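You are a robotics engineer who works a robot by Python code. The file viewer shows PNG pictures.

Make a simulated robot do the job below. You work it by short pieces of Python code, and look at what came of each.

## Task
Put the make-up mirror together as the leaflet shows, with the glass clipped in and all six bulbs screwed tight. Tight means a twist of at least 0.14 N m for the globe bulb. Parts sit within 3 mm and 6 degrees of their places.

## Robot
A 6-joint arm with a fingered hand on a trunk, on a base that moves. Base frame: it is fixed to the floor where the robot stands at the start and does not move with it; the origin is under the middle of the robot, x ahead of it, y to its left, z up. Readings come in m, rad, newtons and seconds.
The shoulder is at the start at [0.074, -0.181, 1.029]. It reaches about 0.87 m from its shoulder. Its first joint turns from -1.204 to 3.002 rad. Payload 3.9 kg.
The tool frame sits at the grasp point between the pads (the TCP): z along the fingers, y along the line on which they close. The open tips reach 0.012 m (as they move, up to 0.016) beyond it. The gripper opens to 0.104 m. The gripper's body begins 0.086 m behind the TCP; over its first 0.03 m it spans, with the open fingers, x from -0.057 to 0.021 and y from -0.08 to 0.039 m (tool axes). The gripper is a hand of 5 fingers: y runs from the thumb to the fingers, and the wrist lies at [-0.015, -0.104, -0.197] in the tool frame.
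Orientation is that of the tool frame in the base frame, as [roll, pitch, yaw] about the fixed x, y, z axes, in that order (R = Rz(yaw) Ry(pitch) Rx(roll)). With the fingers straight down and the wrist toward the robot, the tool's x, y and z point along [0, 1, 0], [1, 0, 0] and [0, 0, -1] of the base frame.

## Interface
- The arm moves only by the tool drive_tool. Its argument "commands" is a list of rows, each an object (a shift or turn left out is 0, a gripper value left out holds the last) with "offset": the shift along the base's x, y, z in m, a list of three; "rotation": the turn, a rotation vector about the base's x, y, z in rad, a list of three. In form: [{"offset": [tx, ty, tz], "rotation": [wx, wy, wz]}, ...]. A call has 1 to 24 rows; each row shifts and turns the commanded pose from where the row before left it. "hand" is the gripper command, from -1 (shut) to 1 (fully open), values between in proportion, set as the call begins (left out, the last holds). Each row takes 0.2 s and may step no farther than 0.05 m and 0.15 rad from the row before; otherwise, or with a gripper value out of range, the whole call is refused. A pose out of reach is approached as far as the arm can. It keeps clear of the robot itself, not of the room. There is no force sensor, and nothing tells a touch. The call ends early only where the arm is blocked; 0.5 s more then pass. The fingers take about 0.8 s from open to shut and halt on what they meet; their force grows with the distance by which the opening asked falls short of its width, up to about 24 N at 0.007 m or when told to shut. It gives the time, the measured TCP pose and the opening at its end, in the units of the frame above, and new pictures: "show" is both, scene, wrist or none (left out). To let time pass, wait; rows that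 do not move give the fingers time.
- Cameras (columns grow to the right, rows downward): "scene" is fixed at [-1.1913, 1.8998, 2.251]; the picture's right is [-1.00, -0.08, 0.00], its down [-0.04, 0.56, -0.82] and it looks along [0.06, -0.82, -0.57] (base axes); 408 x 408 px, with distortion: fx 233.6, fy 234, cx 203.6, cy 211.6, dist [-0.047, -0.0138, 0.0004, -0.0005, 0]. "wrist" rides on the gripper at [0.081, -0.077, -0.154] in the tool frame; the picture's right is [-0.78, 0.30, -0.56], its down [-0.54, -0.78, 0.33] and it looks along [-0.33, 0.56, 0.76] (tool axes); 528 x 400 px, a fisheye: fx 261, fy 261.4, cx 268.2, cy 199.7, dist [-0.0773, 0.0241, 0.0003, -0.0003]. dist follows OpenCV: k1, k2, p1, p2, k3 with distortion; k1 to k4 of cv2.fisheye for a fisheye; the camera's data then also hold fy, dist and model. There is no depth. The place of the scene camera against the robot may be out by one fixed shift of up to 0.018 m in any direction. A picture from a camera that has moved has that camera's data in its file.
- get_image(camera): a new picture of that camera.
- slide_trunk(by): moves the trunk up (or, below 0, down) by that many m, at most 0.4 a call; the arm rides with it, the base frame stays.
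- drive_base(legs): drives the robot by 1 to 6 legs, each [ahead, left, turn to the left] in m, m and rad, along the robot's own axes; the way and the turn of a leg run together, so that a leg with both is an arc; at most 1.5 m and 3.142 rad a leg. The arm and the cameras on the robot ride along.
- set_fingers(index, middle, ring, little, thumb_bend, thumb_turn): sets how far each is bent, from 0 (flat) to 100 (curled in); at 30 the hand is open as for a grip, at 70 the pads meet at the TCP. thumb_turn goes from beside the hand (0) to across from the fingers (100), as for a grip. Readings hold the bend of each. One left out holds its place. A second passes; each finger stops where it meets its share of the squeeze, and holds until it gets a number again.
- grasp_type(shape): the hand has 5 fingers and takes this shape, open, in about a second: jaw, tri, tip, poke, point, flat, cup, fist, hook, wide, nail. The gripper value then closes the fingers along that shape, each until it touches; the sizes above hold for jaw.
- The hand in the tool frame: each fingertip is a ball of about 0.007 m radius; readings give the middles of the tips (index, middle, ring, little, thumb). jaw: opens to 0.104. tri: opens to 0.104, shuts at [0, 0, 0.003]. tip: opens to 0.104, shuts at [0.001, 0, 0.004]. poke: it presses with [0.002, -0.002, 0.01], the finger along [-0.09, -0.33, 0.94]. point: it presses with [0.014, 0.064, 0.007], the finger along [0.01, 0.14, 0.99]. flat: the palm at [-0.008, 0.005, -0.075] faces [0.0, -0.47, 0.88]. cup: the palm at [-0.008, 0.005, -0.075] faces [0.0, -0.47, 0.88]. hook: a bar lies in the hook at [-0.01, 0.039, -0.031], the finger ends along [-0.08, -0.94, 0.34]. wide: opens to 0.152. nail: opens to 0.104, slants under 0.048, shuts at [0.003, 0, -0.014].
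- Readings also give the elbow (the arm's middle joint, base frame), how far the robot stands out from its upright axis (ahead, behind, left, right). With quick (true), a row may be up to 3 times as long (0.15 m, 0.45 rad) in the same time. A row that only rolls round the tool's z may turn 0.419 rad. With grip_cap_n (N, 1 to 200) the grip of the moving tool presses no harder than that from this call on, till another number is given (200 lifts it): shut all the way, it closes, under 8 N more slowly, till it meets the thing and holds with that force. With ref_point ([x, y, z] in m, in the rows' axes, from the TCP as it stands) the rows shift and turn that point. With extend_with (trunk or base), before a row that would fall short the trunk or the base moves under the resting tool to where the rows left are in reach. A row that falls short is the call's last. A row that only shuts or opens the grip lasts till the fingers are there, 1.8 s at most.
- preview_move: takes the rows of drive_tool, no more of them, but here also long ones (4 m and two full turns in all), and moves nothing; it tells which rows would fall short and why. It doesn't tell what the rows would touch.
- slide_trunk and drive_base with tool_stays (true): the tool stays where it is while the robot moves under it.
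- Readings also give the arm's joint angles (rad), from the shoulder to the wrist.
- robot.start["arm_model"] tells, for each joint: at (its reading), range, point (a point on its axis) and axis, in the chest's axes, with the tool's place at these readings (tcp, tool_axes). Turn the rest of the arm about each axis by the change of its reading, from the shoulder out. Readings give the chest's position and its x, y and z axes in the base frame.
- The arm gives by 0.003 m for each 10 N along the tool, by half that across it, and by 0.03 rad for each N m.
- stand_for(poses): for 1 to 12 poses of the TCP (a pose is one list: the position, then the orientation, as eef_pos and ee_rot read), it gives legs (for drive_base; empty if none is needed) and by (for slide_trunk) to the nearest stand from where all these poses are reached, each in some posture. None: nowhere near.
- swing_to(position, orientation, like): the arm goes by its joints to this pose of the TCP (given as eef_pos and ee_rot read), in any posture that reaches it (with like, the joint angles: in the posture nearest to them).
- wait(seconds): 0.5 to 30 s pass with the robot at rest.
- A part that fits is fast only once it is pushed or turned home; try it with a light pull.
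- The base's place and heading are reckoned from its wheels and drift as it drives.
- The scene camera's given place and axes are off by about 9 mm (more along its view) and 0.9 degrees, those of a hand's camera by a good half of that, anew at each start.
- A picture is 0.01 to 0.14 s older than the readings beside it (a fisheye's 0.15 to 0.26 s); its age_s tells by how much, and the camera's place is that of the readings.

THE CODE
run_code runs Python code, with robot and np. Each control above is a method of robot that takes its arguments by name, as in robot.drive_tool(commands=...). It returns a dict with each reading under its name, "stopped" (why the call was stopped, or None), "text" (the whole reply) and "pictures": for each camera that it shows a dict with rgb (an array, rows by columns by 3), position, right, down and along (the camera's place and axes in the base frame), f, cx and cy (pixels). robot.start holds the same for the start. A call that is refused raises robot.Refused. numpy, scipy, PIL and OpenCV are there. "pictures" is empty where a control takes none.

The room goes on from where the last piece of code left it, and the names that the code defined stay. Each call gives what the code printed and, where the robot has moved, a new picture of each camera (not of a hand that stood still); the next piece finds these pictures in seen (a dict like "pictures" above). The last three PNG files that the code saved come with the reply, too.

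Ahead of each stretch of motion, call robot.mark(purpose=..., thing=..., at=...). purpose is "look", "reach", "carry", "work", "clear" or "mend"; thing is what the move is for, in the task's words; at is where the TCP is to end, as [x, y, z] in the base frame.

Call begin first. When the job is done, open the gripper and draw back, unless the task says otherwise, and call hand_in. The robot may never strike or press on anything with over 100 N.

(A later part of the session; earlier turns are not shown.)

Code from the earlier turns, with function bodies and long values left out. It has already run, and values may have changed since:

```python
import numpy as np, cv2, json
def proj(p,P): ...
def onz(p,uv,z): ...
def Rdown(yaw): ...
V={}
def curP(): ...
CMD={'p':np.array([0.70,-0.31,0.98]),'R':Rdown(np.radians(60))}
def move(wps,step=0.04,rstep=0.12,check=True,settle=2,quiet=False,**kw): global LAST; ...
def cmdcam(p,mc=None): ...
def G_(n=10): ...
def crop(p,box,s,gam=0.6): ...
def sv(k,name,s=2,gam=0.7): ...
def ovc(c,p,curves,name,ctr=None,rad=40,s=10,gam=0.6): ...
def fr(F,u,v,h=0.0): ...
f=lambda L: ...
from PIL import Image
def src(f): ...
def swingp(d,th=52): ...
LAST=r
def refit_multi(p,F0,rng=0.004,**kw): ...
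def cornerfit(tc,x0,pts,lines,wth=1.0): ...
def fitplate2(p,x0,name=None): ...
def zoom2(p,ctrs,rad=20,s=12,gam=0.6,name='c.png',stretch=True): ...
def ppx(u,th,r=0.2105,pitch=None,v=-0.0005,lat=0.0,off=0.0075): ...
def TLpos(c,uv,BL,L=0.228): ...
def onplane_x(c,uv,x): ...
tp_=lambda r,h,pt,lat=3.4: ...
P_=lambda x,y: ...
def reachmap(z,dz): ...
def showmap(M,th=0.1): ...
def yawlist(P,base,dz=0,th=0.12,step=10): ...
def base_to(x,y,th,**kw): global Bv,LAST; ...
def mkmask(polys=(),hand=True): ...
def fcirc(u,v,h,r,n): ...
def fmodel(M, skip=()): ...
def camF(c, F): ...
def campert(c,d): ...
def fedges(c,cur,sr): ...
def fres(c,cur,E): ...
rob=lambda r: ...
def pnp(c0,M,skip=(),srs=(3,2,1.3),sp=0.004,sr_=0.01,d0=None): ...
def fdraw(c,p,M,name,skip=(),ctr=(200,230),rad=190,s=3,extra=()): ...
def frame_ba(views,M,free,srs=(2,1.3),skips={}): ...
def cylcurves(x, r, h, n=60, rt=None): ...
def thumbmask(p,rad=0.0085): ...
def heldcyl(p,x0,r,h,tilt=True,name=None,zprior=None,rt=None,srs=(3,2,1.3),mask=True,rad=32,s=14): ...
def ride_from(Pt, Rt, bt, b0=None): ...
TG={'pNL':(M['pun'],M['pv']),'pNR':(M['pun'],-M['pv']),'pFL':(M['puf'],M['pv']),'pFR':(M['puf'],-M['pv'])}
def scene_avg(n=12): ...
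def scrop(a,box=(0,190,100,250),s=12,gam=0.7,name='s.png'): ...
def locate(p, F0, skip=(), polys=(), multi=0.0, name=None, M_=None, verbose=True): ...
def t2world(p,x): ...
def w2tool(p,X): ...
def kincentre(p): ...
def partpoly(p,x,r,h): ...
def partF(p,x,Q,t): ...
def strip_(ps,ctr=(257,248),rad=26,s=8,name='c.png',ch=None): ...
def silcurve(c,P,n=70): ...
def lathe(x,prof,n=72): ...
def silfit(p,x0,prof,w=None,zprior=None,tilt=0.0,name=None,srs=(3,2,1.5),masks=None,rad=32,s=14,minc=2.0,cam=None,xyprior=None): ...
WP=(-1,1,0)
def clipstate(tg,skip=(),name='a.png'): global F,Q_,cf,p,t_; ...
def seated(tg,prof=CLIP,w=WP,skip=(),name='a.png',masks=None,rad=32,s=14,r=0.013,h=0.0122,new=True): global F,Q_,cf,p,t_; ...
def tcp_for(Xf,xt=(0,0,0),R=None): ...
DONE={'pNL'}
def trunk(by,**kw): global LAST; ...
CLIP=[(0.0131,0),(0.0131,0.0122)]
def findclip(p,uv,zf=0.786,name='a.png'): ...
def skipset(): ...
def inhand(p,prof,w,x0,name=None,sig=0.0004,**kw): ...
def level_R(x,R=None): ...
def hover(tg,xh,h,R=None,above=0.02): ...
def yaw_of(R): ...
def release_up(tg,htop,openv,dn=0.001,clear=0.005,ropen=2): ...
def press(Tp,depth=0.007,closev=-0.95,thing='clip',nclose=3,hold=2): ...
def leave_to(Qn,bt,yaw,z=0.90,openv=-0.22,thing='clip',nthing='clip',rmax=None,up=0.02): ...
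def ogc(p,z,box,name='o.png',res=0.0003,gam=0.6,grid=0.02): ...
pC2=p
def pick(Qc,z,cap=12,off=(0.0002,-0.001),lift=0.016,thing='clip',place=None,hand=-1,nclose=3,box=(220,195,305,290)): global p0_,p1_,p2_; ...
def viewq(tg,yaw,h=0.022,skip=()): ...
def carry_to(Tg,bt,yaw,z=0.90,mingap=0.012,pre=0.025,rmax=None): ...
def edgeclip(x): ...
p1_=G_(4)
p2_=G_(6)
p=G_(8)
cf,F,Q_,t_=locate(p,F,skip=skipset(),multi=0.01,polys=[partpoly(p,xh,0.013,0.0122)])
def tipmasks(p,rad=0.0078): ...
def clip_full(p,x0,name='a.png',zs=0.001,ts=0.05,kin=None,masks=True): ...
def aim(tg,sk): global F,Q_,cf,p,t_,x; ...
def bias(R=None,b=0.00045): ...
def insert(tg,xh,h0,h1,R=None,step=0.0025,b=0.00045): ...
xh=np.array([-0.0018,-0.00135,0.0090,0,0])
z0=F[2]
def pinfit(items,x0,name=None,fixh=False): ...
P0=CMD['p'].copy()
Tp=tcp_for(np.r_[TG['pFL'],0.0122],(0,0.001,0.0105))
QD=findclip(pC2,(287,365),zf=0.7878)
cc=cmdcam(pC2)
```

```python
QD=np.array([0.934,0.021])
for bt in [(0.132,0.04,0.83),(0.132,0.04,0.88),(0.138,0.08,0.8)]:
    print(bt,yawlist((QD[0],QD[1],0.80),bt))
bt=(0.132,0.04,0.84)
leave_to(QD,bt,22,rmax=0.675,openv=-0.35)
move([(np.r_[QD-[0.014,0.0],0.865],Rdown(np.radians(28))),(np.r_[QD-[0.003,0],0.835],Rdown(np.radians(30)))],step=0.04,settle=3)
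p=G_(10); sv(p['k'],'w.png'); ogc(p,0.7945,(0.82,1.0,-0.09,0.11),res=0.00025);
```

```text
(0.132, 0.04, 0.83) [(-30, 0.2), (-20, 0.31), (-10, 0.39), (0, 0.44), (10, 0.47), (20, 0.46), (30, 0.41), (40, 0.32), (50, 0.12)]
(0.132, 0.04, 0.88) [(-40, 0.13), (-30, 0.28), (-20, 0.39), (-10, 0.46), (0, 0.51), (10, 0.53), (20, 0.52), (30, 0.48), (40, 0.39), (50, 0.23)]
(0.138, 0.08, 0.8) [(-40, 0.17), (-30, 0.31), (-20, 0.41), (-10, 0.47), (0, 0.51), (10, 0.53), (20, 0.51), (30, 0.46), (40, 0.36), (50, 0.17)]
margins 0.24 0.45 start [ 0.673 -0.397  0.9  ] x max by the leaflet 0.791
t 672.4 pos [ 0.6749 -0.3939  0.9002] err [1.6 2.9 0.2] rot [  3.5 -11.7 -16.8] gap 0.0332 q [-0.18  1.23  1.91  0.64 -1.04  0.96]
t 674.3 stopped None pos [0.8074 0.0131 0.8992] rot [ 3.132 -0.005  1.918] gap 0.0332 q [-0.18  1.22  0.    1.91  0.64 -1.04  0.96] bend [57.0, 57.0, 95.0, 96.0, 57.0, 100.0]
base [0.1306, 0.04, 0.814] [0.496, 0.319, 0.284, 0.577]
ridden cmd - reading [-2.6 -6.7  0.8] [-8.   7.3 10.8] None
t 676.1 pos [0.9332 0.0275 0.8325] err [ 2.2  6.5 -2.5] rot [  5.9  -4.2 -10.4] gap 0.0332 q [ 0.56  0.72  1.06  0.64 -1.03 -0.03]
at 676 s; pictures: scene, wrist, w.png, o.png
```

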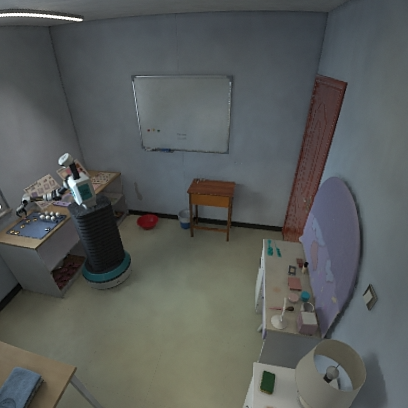

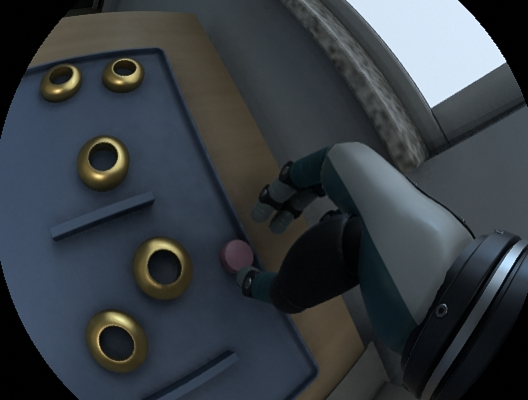

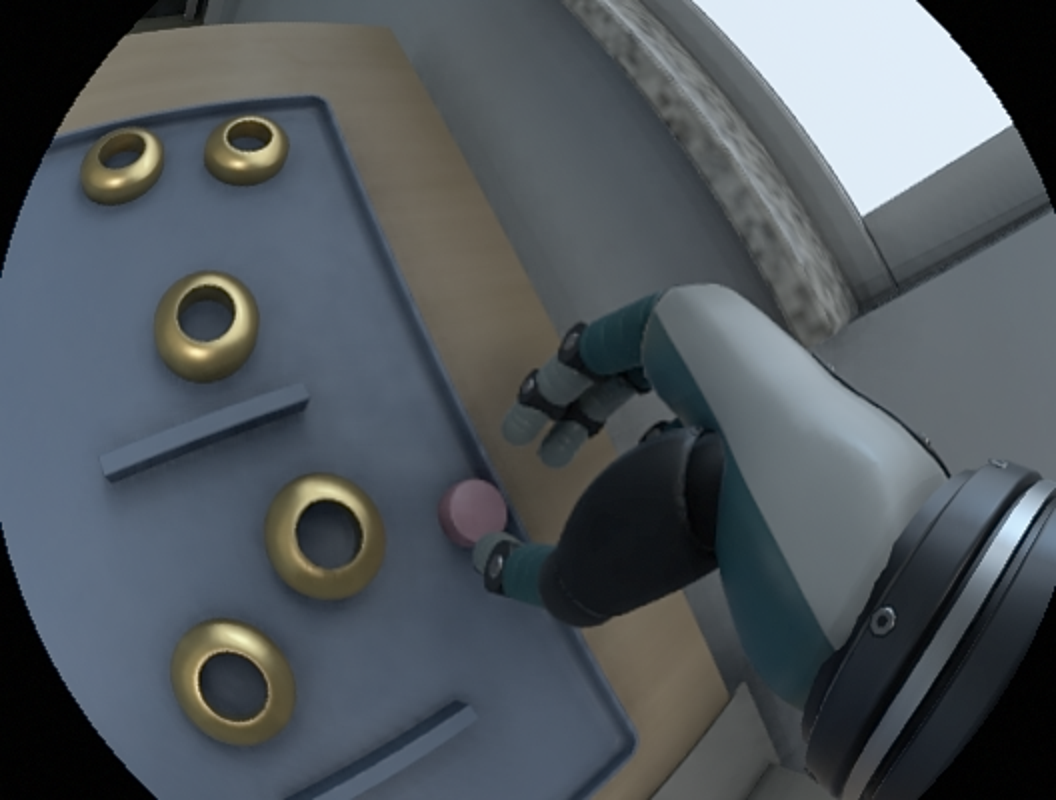

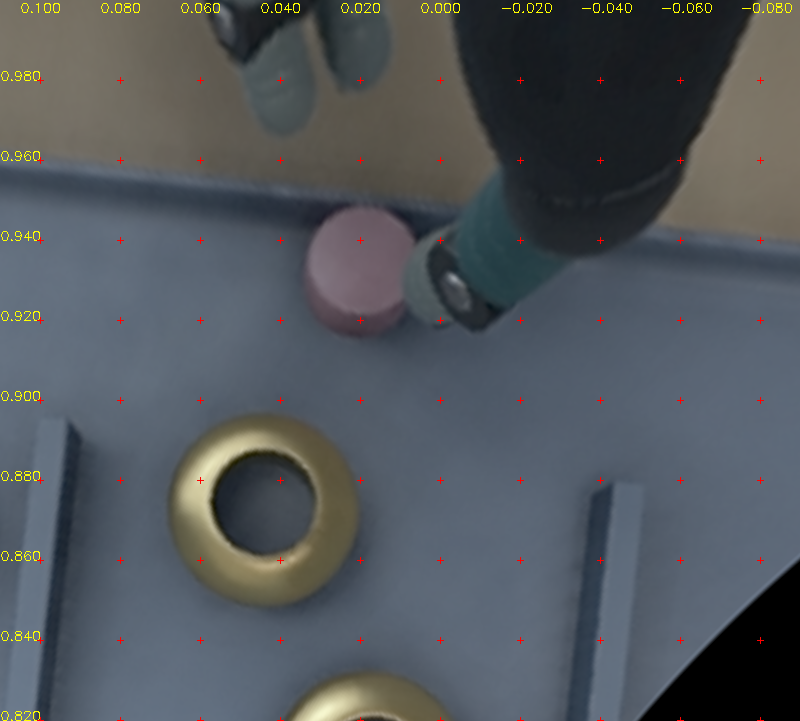

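```python
pDv=p
def findclip(p,uv,zf=0.7878,name='a.png'):
    c=cmdcam(p); X=onz(c,[uv],zf+0.0122)[0]; x0=np.r_[w2tool(p,np.r_[X[:2],zf]),0,0]
    xa=silfit(p,x0,CLIP,w=WP,zprior=(x0[2],0.00005),name=name,srs=(5,3,2,1.5),masks=tipmasks(p)); m=silfit.med; xf=silfit(p,xa,CLIP,w=WP,masks=tipmasks(p))
    print('clip',np.round(t2world(p,xa),4),round(m,2),'free z',np.round(t2world(p,xf),4)); return t2world(p,xa)
Qc=findclip(p,(238,255.5)); Rg=CMD['R'].copy(); ey=Rg[:,1]
T=np.r_[(Qc-0.0005*ey)[:2],0.8066]
robot.mark(purpose='reach',thing='clip',at=list(T-0.02*ey-[0,0,0.01]))
move([(T+[0,0,0.008],Rg,0.02),(T,Rg,0.008),(T-0.028*ey,Rg,0.007),(T-0.021*ey,Rg,0.007)],settle=3)
p=G_(8); Qc=findclip(p,proj(cmdcam(p),Qc-0.021*ey+[0,0,0.0122])[0]); print(w2tool(p,Qc)); sv(p['k'],'w.png')
```

```text
clip [0.9319 0.0202 0.7878] 0.11 free z [0.931  0.0203 0.7894]
t 678.3 pos [0.9145 0.0161 0.8043] err [ 1.2  6.7 -2.3] rot [  5.9  -4.2 -10.4] gap 0.0335 q [ 0.44  0.74  1.13  0.66 -0.97  0.02]
clip [0.9117 0.0122 0.7878] 0.12 free z [0.9122 0.012  0.787 ]
[ 0.0032 -0.      0.0188]
at 678 s; pictures: scene, wrist, a.png, w.png
```

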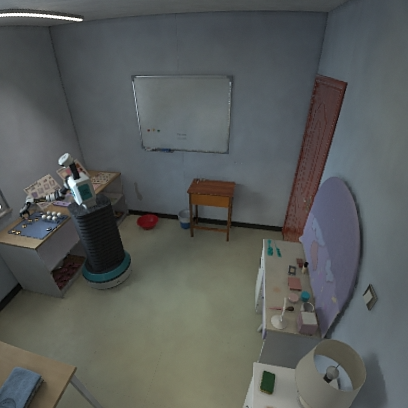

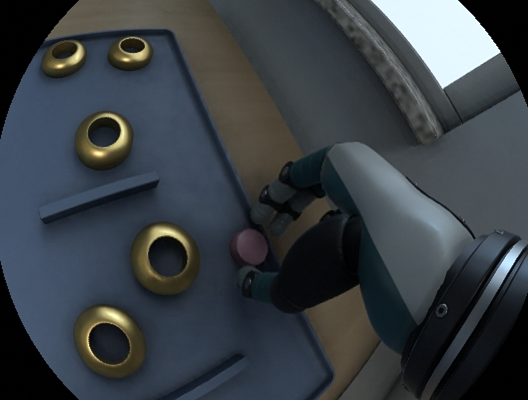

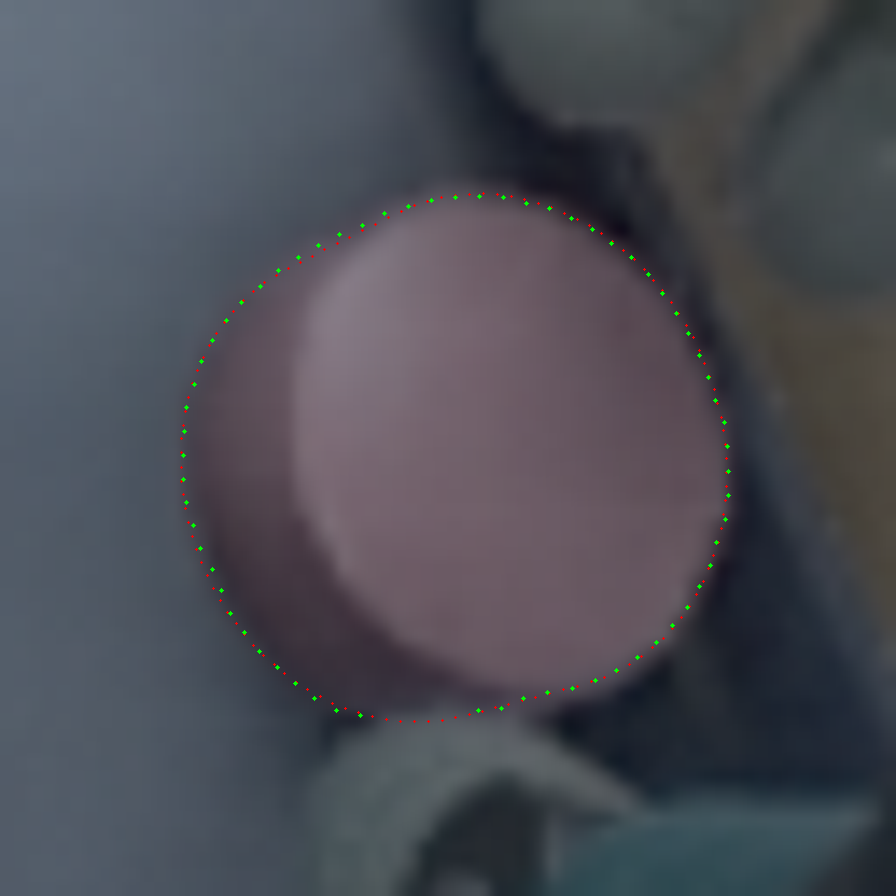

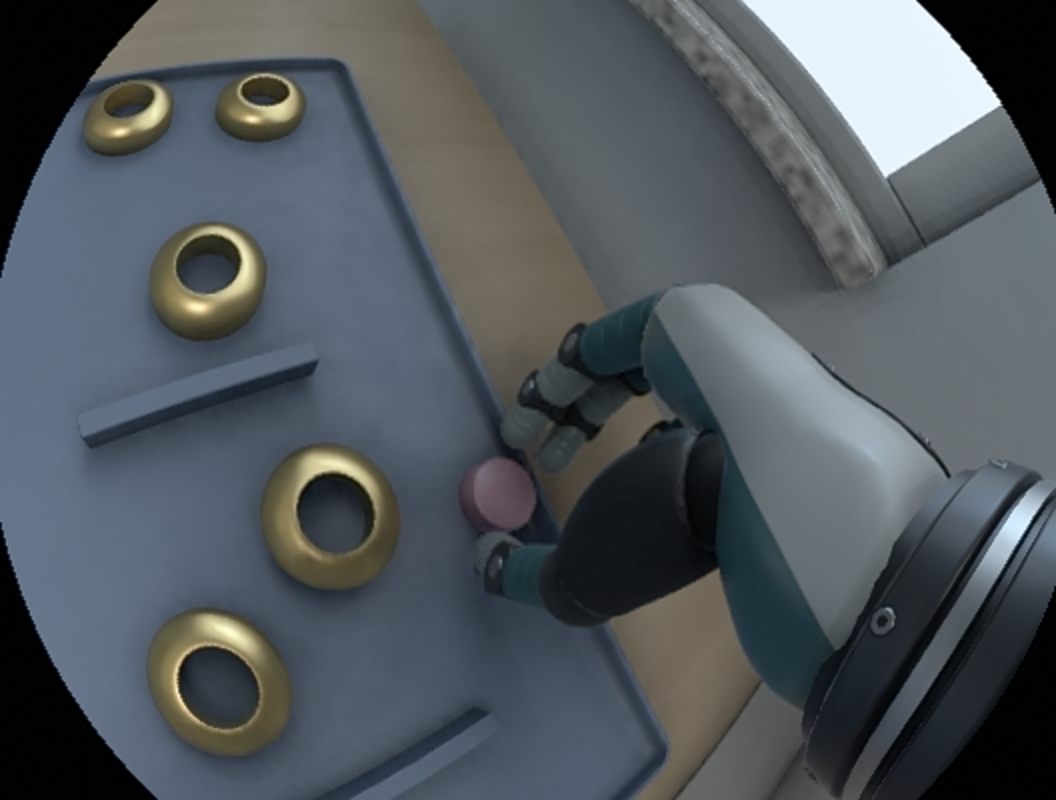

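```python
a=ogc(pDv,0.7945,(0.78,1.0,-0.12,0.29),name=None,res=0.0005); b=ogc(p,0.7945,(0.78,1.0,-0.12,0.29),name=None,res=0.0005)
Image.fromarray(np.vstack([a,b])).save('o.png'); zoom2(p,[(265,235)],rad=35,s=12,gam=0.6)
```

```text
box origin 230 200 scale 12
at 678 s; pictures: o.png, c.png
```

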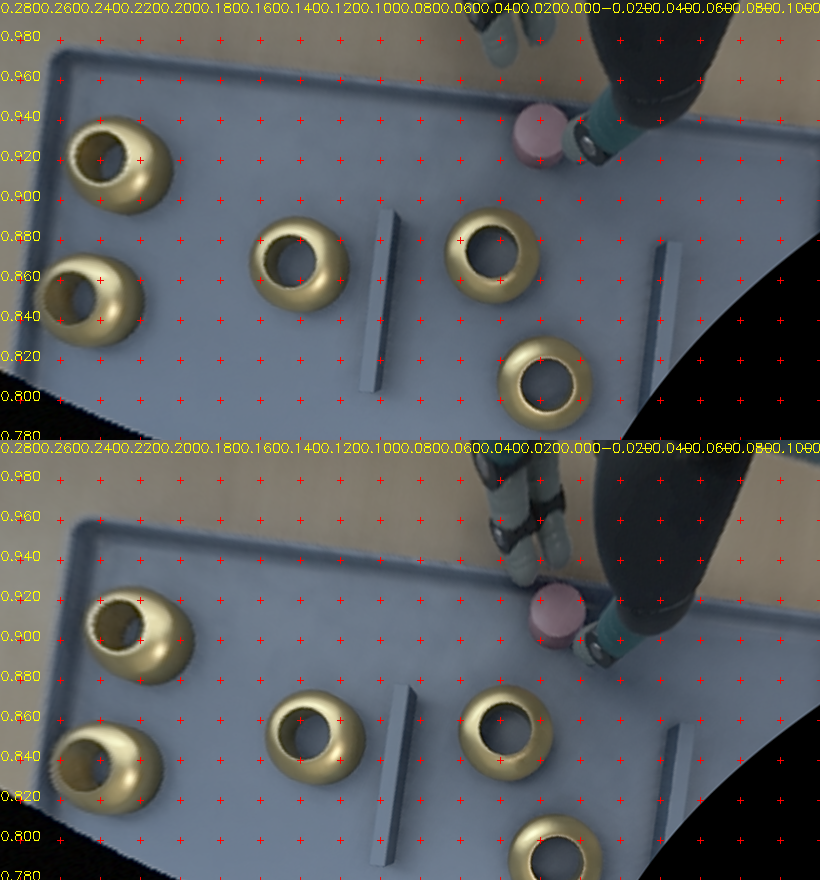

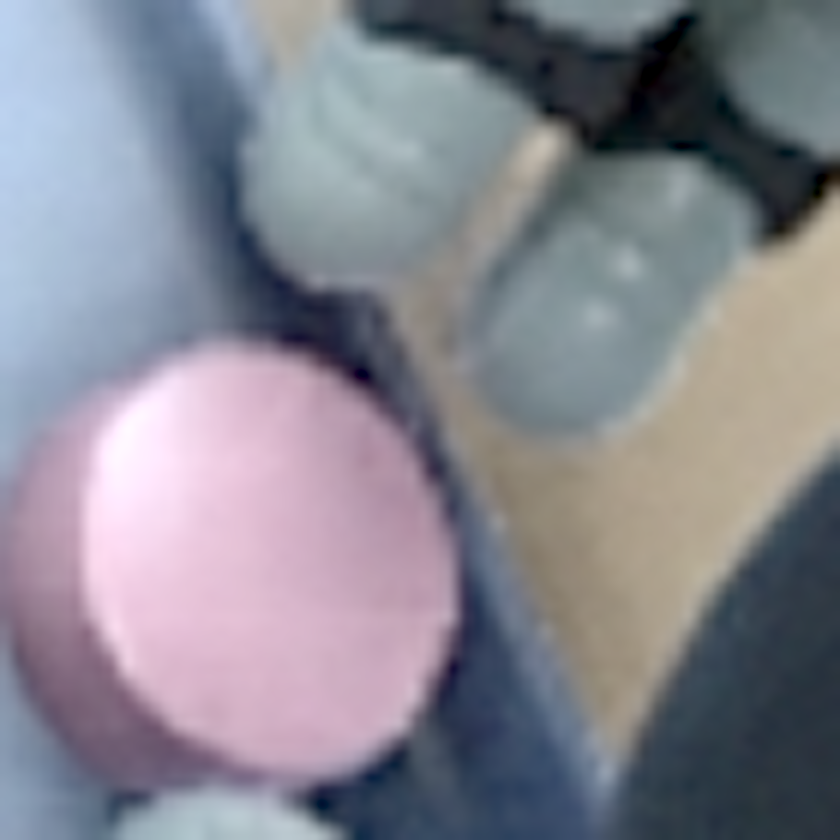

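```python
pE=p; Qc0=Qc.copy(); ex=Rg[:,0]
P0=CMD['p'].copy(); P1=P0+0.003*ex+[0,0,0.0024]
move([(P0+[0,0,0.0024],Rg),(P1-0.005*ey,Rg,0.004),(P1-0.017*ey-[0,0,0.001],Rg,0.004)],settle=3)
p=G_(8); Qc=findclip(p,proj(cmdcam(p),Qc0-0.011*ey+[0,0,0.0122])[0]); print(w2tool(p,Qc))
a=ogc(pE,0.7945,(0.80,0.96,-0.08,0.12),name=None,res=0.0004); b=ogc(p,0.7945,(0.80,0.96,-0.08,0.12),name=None,res=0.0004)
Image.fromarray(np.hstack([a,b])).save('o.png')
```

```text
t 680.4 pos [0.8991 0.0112 0.8059] err [ 2.   7.7 -2.1] rot [  5.9  -4.2 -10.4] gap 0.0334 q [ 0.34  0.77  1.25  0.67 -0.98  0.1 ]
clip [0.9046 0.0098 0.7878] 0.14 free z [0.9049 0.0097 0.7874]
[0.0016 0.0097 0.0202]
at 680 s; pictures: scene, wrist, a.png, o.png
```

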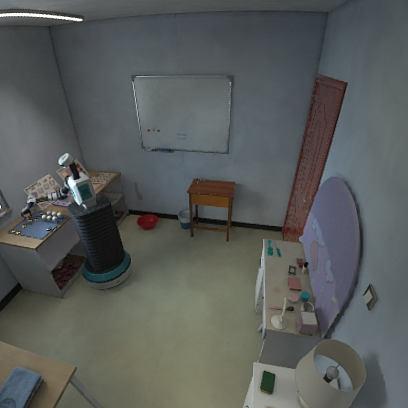

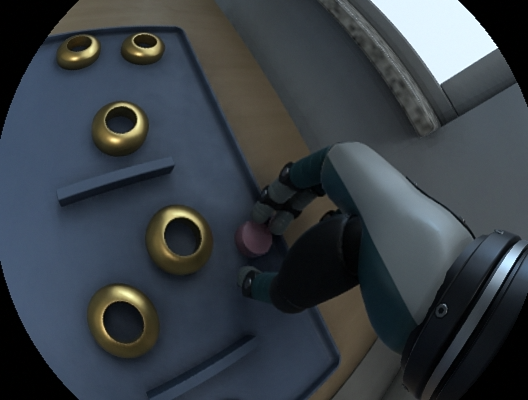

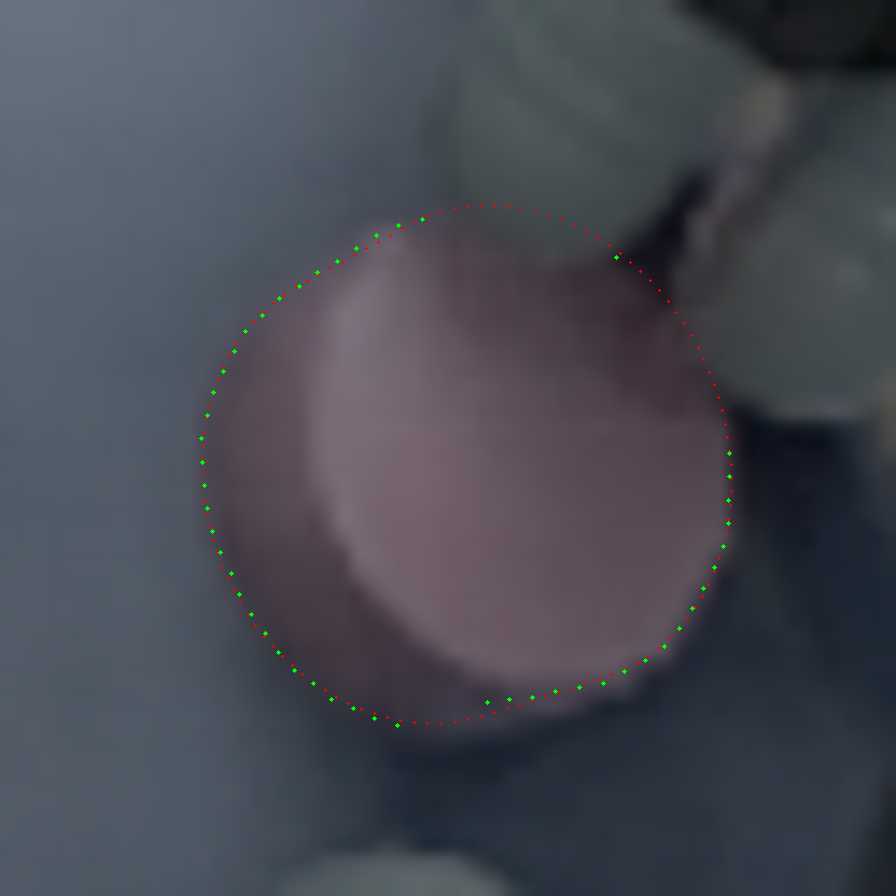

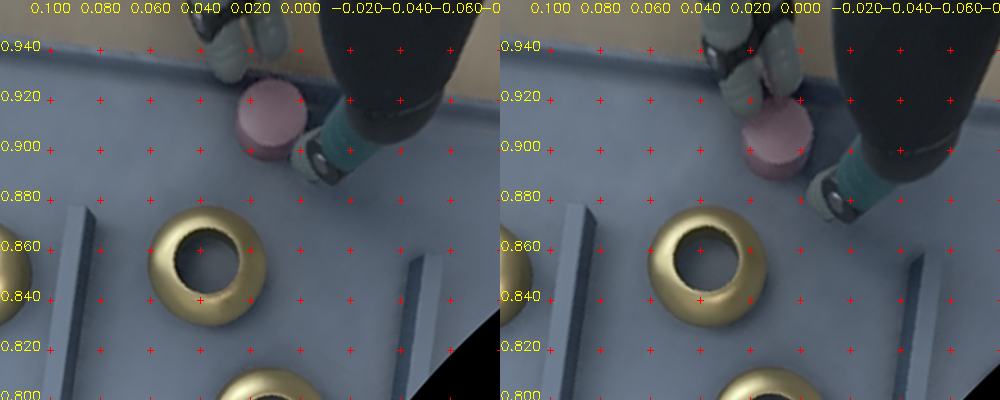

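```python
P1=CMD['p'].copy()
move([(P1-0.014*ey-[0,0,0.002],Rg,0.005),(P1-0.0045*ey-[0,0,0.002],Rg,0.01)],settle=2)
p=G_(8); Qc=findclip(p,proj(cmdcam(p),Qc-0.014*ey+[0,0,0.0122])[0]); print(w2tool(p,Qc))
def pick2(Qc,zc,cap=9,off=(0.0,-0.0005),lift=0.014,thing='clip',place=None,depth=0.009,nclose=2,box=(220,195,305,290),s=6):
    # zc: commanded height at which the tips just stand on the floor
    global p1_,p2_
    Rg=CMD['R'].copy(); T=np.r_[(np.array(Qc)-off[0]*Rg[:,0]-off[1]*Rg[:,1])[:2],zc]
    robot.mark(purpose='reach',thing=thing,at=list(T))
    w=[(T+[0,0,0.018],Rg,0.02)] if CMD['p'][2]>zc+0.022 else []
    move(w+[(T+[0,0,0.005],Rg,0.007),(T-[0,0,0.0005],Rg,0.004)],settle=1,quiet=True)
    move([],check=False,settle=nclose,hand=-1,grip_cap_n=cap)
    move([(T-[0,0,depth],Rg,0.0035)],settle=2)
    p1_=G_(4)
    robot.mark(purpose='carry',thing=thing,at=list(place))
    move([(T+[0,0,lift],Rg,0.008)],settle=2)
    p2_=G_(6); print(np.round(np.array(LAST['fingertips'])[[0,1,4]]*1000,1).tolist())
    ims=[np.array(crop(q,box,s,0.6)) for q in (p1_,p2_)]; Image.fromarray(np.hstack(ims)).save('c.png')
assert np.linalg.norm(w2tool(p,Qc)[:2])<0.005
pick2(Qc,0.7983,place=fr(F,*TG['pFR'],0.011),depth=0.008)
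clip_full(p1_,[0,-0.001,0.0095,0,0],kin=0.0007); xh=clip_full(p2_,[0,-0.001,0.0095,0,0],kin=0.0007)
```

```text
t 681.7 pos [0.896  0.0093 0.8043] err [ 2.8  8.  -1.7] rot [  5.9  -4.2 -10.4] gap 0.0334 q [ 0.31  0.78  1.27  0.68 -0.97  0.11]
clip [0.8947 0.0066 0.7878] 0.14 free z [0.8959 0.0063 0.7859]
[0.0039 0.004  0.0182]
Traceback (most recent call last):
  File "code436", line 18, in <module>
    assert np.linalg.norm(w2tool(p,Qc)[:2])<0.005
           ^^^^^^^^^^^^^^^^^^^^^^^^^^^^^^^^^^^^^^
AssertionError
at 682 s; pictures: scene, wrist, a.png
```

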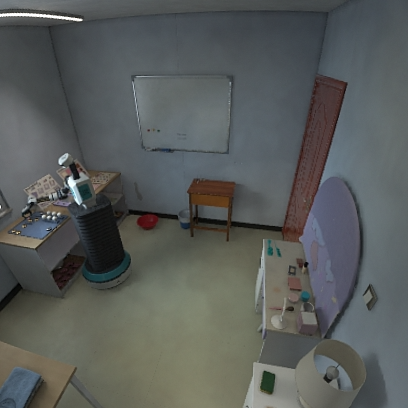

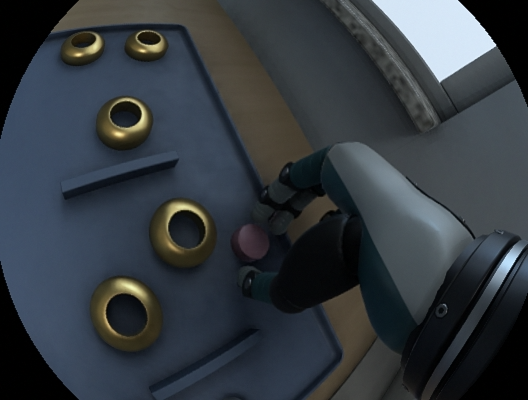

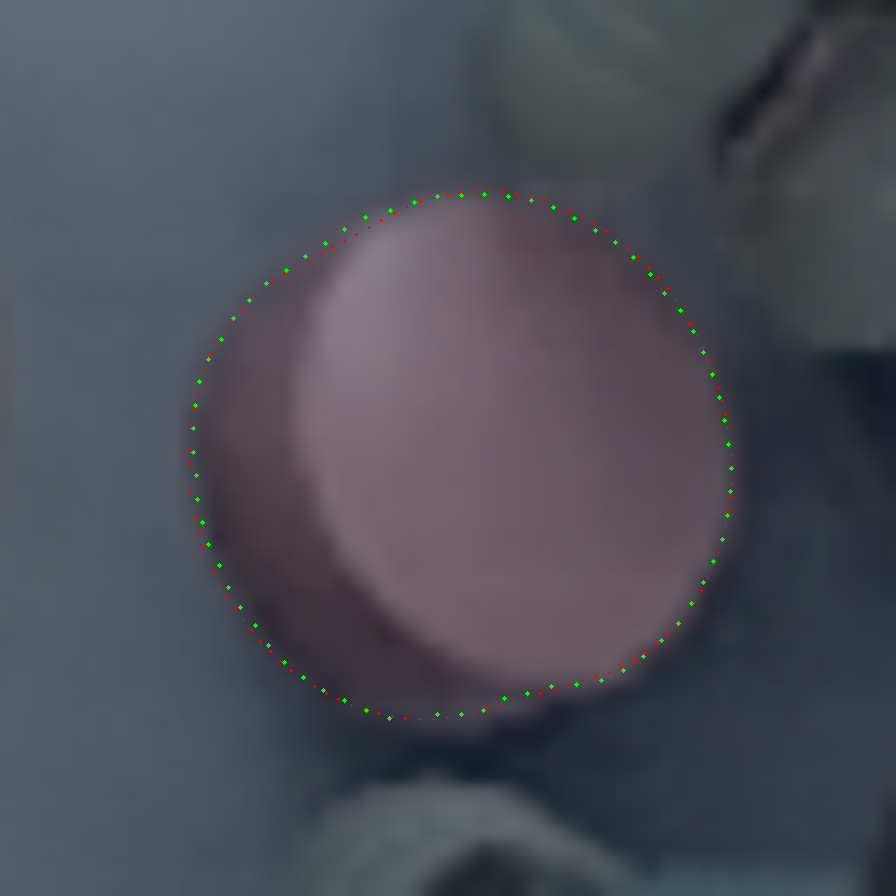

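```python
move([(np.r_[(Qc-0.001*ey)[:2],0.8055],Rg)],settle=0,quiet=True)
pick2(Qc,0.7983,off=(0,0.001),place=fr(F,*TG['pFR'],0.011),depth=0.008)
clip_full(p1_,[0,-0.001,0.0095,0,0],kin=0.0007); xh=clip_full(p2_,[0,-0.001,0.0095,0,0],kin=0.0007)
```

```text
t 684.9 pos [0.8959 0.0142 0.7961] err [ 2.1  8.1 -1.7] rot [  6.6  -1.5 -12.4] gap 0.0214 q [ 0.33  0.75  1.23  0.66 -0.96  0.09]
t 686.0 pos [0.8972 0.0135 0.7952] err [3.4 7.4 4.9] rot [ 8.4 -8.6 -7.4] gap 0.0205 q [ 0.34  0.75  1.22  0.66 -0.95  0.08]
t 687.1 pos [0.8975 0.014  0.8107] err [ 3.7  7.9 -1.6] rot [  4.5  -3.9 -10.4] gap 0.0212 q [ 0.33  0.78  1.27  0.67 -0.99  0.11]
[[9.9, 15.7, 3.7], [-8.7, 16.3, 3.2], [0.7, -17.7, 2.2]]
full [0.   0.17 9.87] tilt deg [-1.4  0.3] 22 13 kin [ 1.1  0.2 17.9]
full [-0.2   0.28  9.49] tilt deg [-2.  -1.4] 23 13 kin [ 0.1  0.4 18.1]
at 687 s; pictures: scene, wrist, c.png, a.png
```

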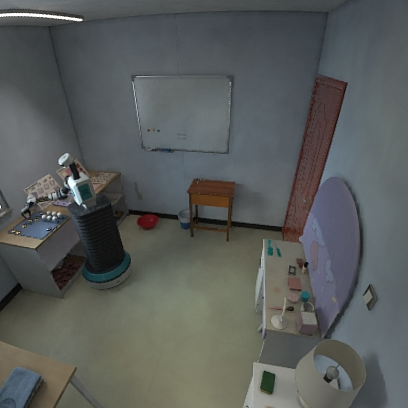

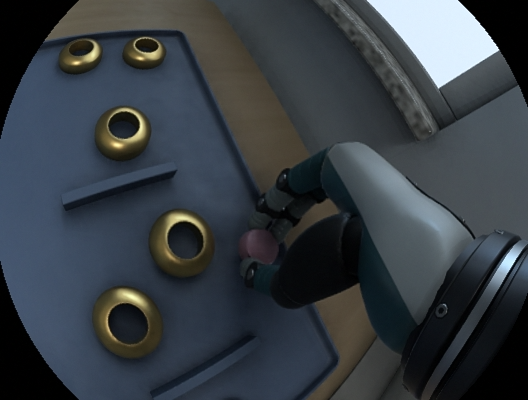

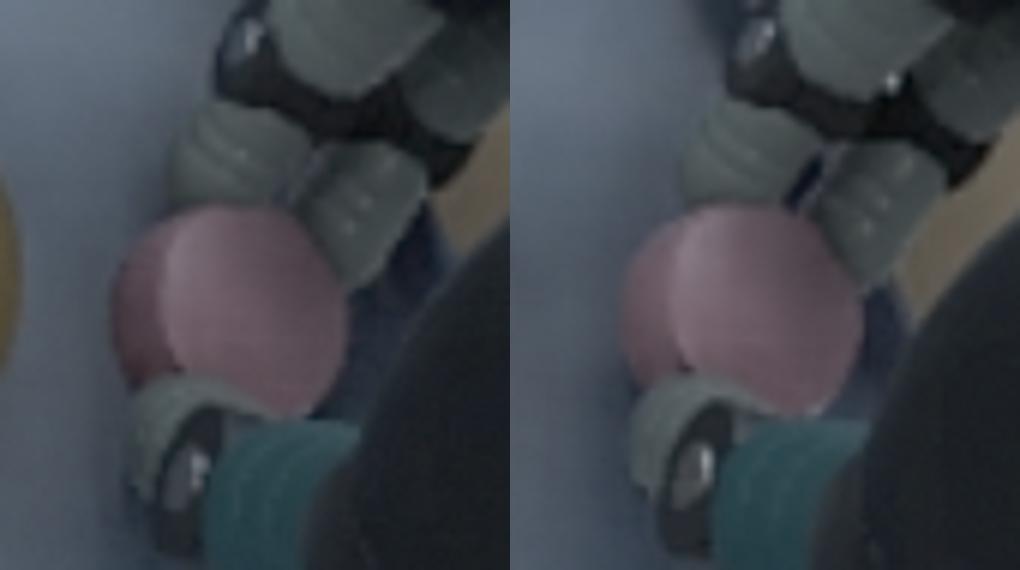

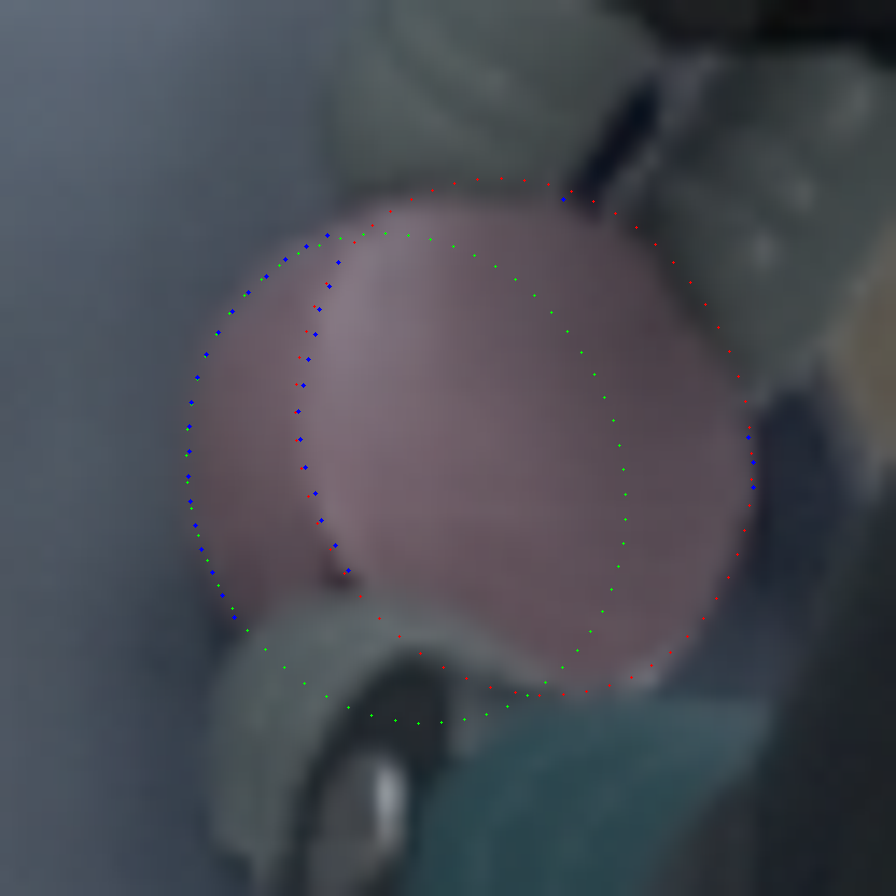

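```python
carry_to(fr(F,*TG['pFR']),(0.122,-0.05,0.19),-8,rmax=0.675,z=0.885)
p=G_(10); xh=clip_full(p,xh,kin=0.0007)
cf,F,Q_,t_=locate(p,F,skip=skipset(),multi=0.01,polys=[partpoly(p,xh,0.013,0.0122)])
print(pinfit([cf],[0.1223,-0.042,0.007,0.0026,0.0026],fixh=True,name='c.png'))
```

```text
margins 0.63 0.79 start [0.805 0.069 0.885] x max by the leaflet 0.792
t 688.8 pos [0.8083 0.0776 0.8835] err [ 3.3  8.3 -1.5] rot [ 3.9 -3.2 -9.2] gap 0.0186 q [ 0.18  0.78  1.8   0.5  -1.29  0.5 ]
t 691.3 stopped None pos [ 0.6952 -0.4115  0.8827] rot [ 3.137 -0.003  1.433] gap 0.0177 q [ 0.18  0.78  0.    1.8   0.5  -1.29  0.5 ] bend [64.0, 64.0, 100.0, 100.0, 62.0, 100.0]
base [0.1217, -0.0485, 0.202] [0.54, 0.325, 0.284, 0.537]
ridden cmd - reading [-4.7 -0.5  2.3] [-2.4  4.9 10.2] None
full [ 0.35  0.79 10.91] tilt deg [-4.9  4. ] 23 11 kin [ 0.2  0.2 18.2]
locate med 0.07 256 271 F [ 0.6047 -0.3864  0.8073] -9.68 tilt mrad [3.1 1.9] TCP in frame [ 88.7 -10.9  77.7]
Traceback (most recent call last):
  File "code438", line 4, in <module>
    print(pinfit([cf],[0.1223,-0.042,0.007,0.0026,0.0026],fixh=True,name='c.png'))
          ~~~~~~^^^^^^^^^^^^^^^^^^^^^^^^^^^^^^^^^^^^^^^^^^^^^^^^^^^^^^^^^^^^^^^^^
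  File "code427", line 7, in pinfit
    s=least_squares(lambda x: np.concatenate([rob(fres(c,cur(x),e)/0.25) for c,e in zip(items,E)]+[[(x[2]-x0[2])/(1e-5 if fixh else 0.001)]]),x,x_scale=0.001); x=s.x
  File "code427", line 7, in <lambda>
    s=least_squares(lambda x: np.concatenate([rob(fres(c,cur(x),e)/0.25) for c,e in zip(items,E)]+[[(x[2]-x0[2])/(1e-5 if fixh else 0.001)]]),x,x_scale=0.001); x=s.x
                                                  ~~~~^^^^^^^^^^^^
  File "code378", line 44, in fres
    X=np.concatenate([cur[k][1][E[k][0]] for k in idx]); e=np.concatenate([E[k][1] for k in idx]); n=np.concatenate([E[k][2] for k in idx])
ValueError: need at least one array to concatenate
at 691 s; pictures: scene, wrist, a.png
```

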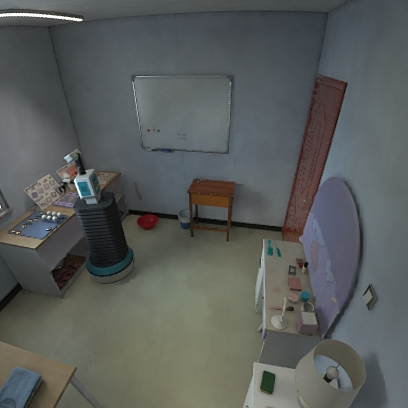

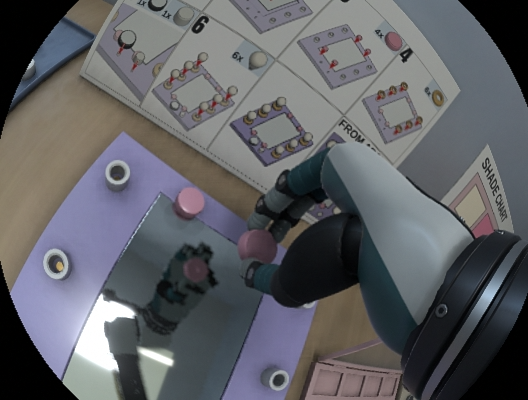

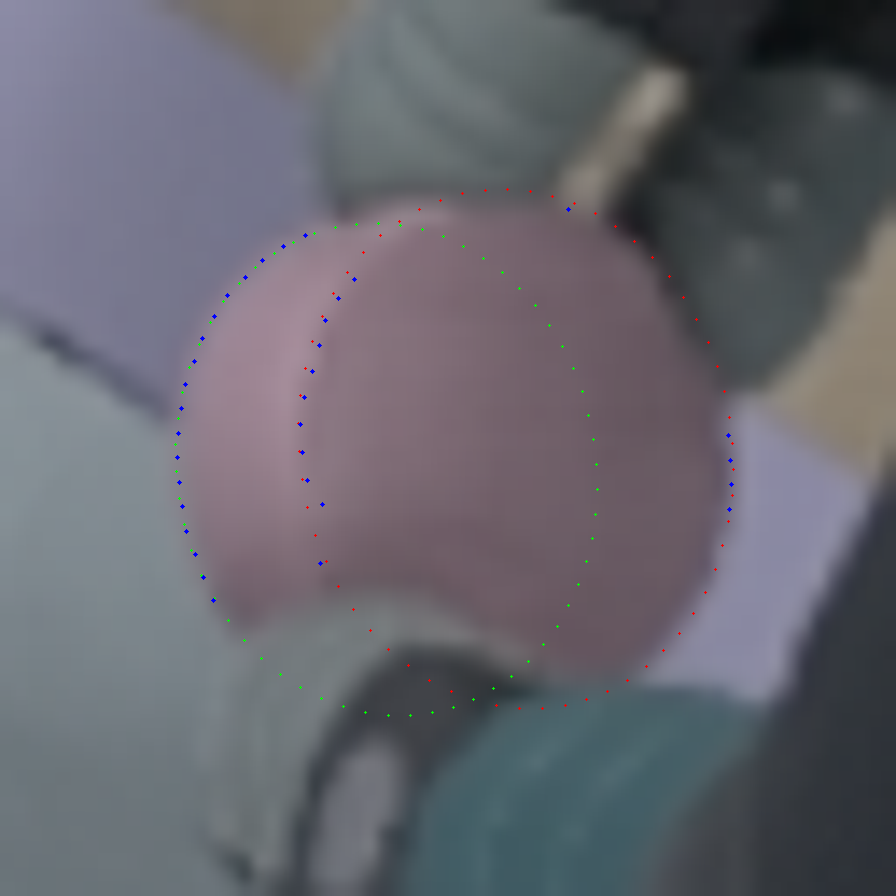

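```python
xh=np.array([0.0004,0.0007,0.0105,np.radians(-3),np.radians(4.5)])
Rn=level_R(xh); T=tcp_for(np.r_[TG['pFR'],0.0115]+bias(Rn),xh[:3],Rn)
move([(T+[0,0,0.018],Rn,0.035),(T,Rn,0.012)],settle=3)
aim(TG['pFR'],('pFR',))
```

```text
t 693.2 pos [ 0.7231 -0.4485  0.8335] err [ 5.2 -0.9  4.2] rot [  1.7 -14.9  -8.3] gap 0.008 q [ 0.33  0.65  1.48  0.4  -1.23  0.27]
full [-1.49  2.36 10.43] tilt deg [-0.  -0.2] 3 0 kin [-1.6  2.1  9.5]
locate med 0.13 103 127 F [ 0.6034 -0.386   0.8053] -10.12 tilt mrad [21.9 14.5] TCP in frame [123.  -40.9  24. ]
[ 2.82 -0.98 13.6 ] [ 1.06  0.82 13.46]
at 693 s; pictures: scene, wrist, a.png
```

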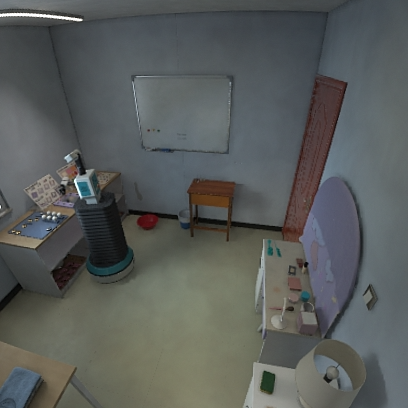

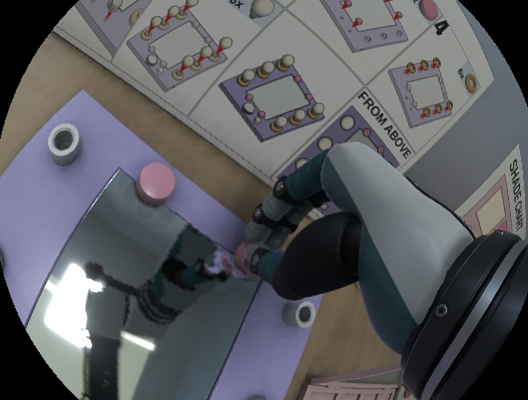

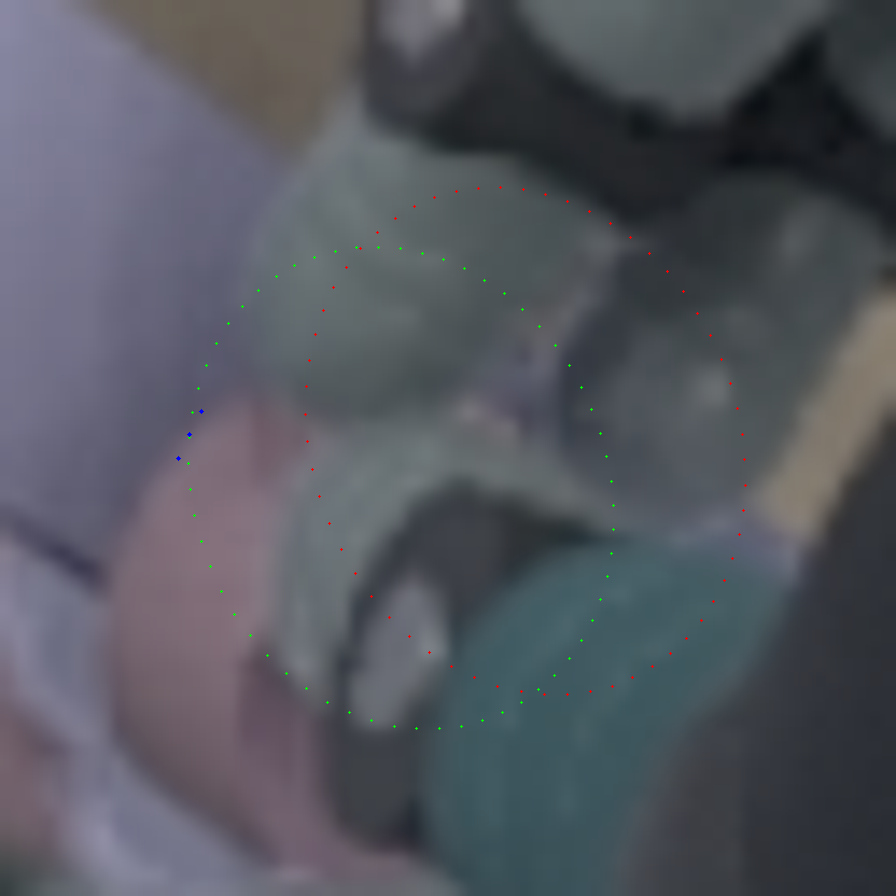

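```python
robot.mark(purpose='mend',thing='clip',at=list(CMD['p']+[0,0,0.02]))
Rl=Rdown(np.radians(yaw_of(CMD['R']))); P0=CMD['p'].copy()
move([(P0+[0,0,0.010],None,0.004)],settle=0,quiet=True)
move([(P0+[-0.003,0,0.022],Rl,0.004)],settle=3,hand=-0.25,grip_cap_n=200)
p=G_(12); cf,F,Q_,t_=locate(p,F+[0,0,0.002,0.007],skip=skipset()+('pFR',),multi=0.005,polys=[partpoly(p,(0,-0.005,0.04),0.025,0.02)])
ovc(cf,p,[fcirc(0.1223,-0.042,0.007,0.0026,16),fcirc(0.1223,-0.042,0,0.0026,16),fcirc(0.1223,-0.042,0,0.013,40)],'a.png',rad=45,s=10,gam=0.6); zoom2(p,[(240,255)],rad=45,s=10,gam=0.8)
```

```text
t 695.9 pos [ 0.72   -0.4471  0.8497] err [ 5.1  0.5 -1.6] rot [ -0.4 -10.6  -8.1] gap 0.0379 q [ 0.25  0.74  1.58  0.52 -1.17  0.36]
locate med 0.07 150 159 F [ 0.6046 -0.3867  0.8068] -9.81 tilt mrad [7.  0.1] TCP in frame [118.7 -41.3  44.5]
box origin 195 210 scale 10
at 696 s; pictures: scene, wrist, a.png, c.png
```

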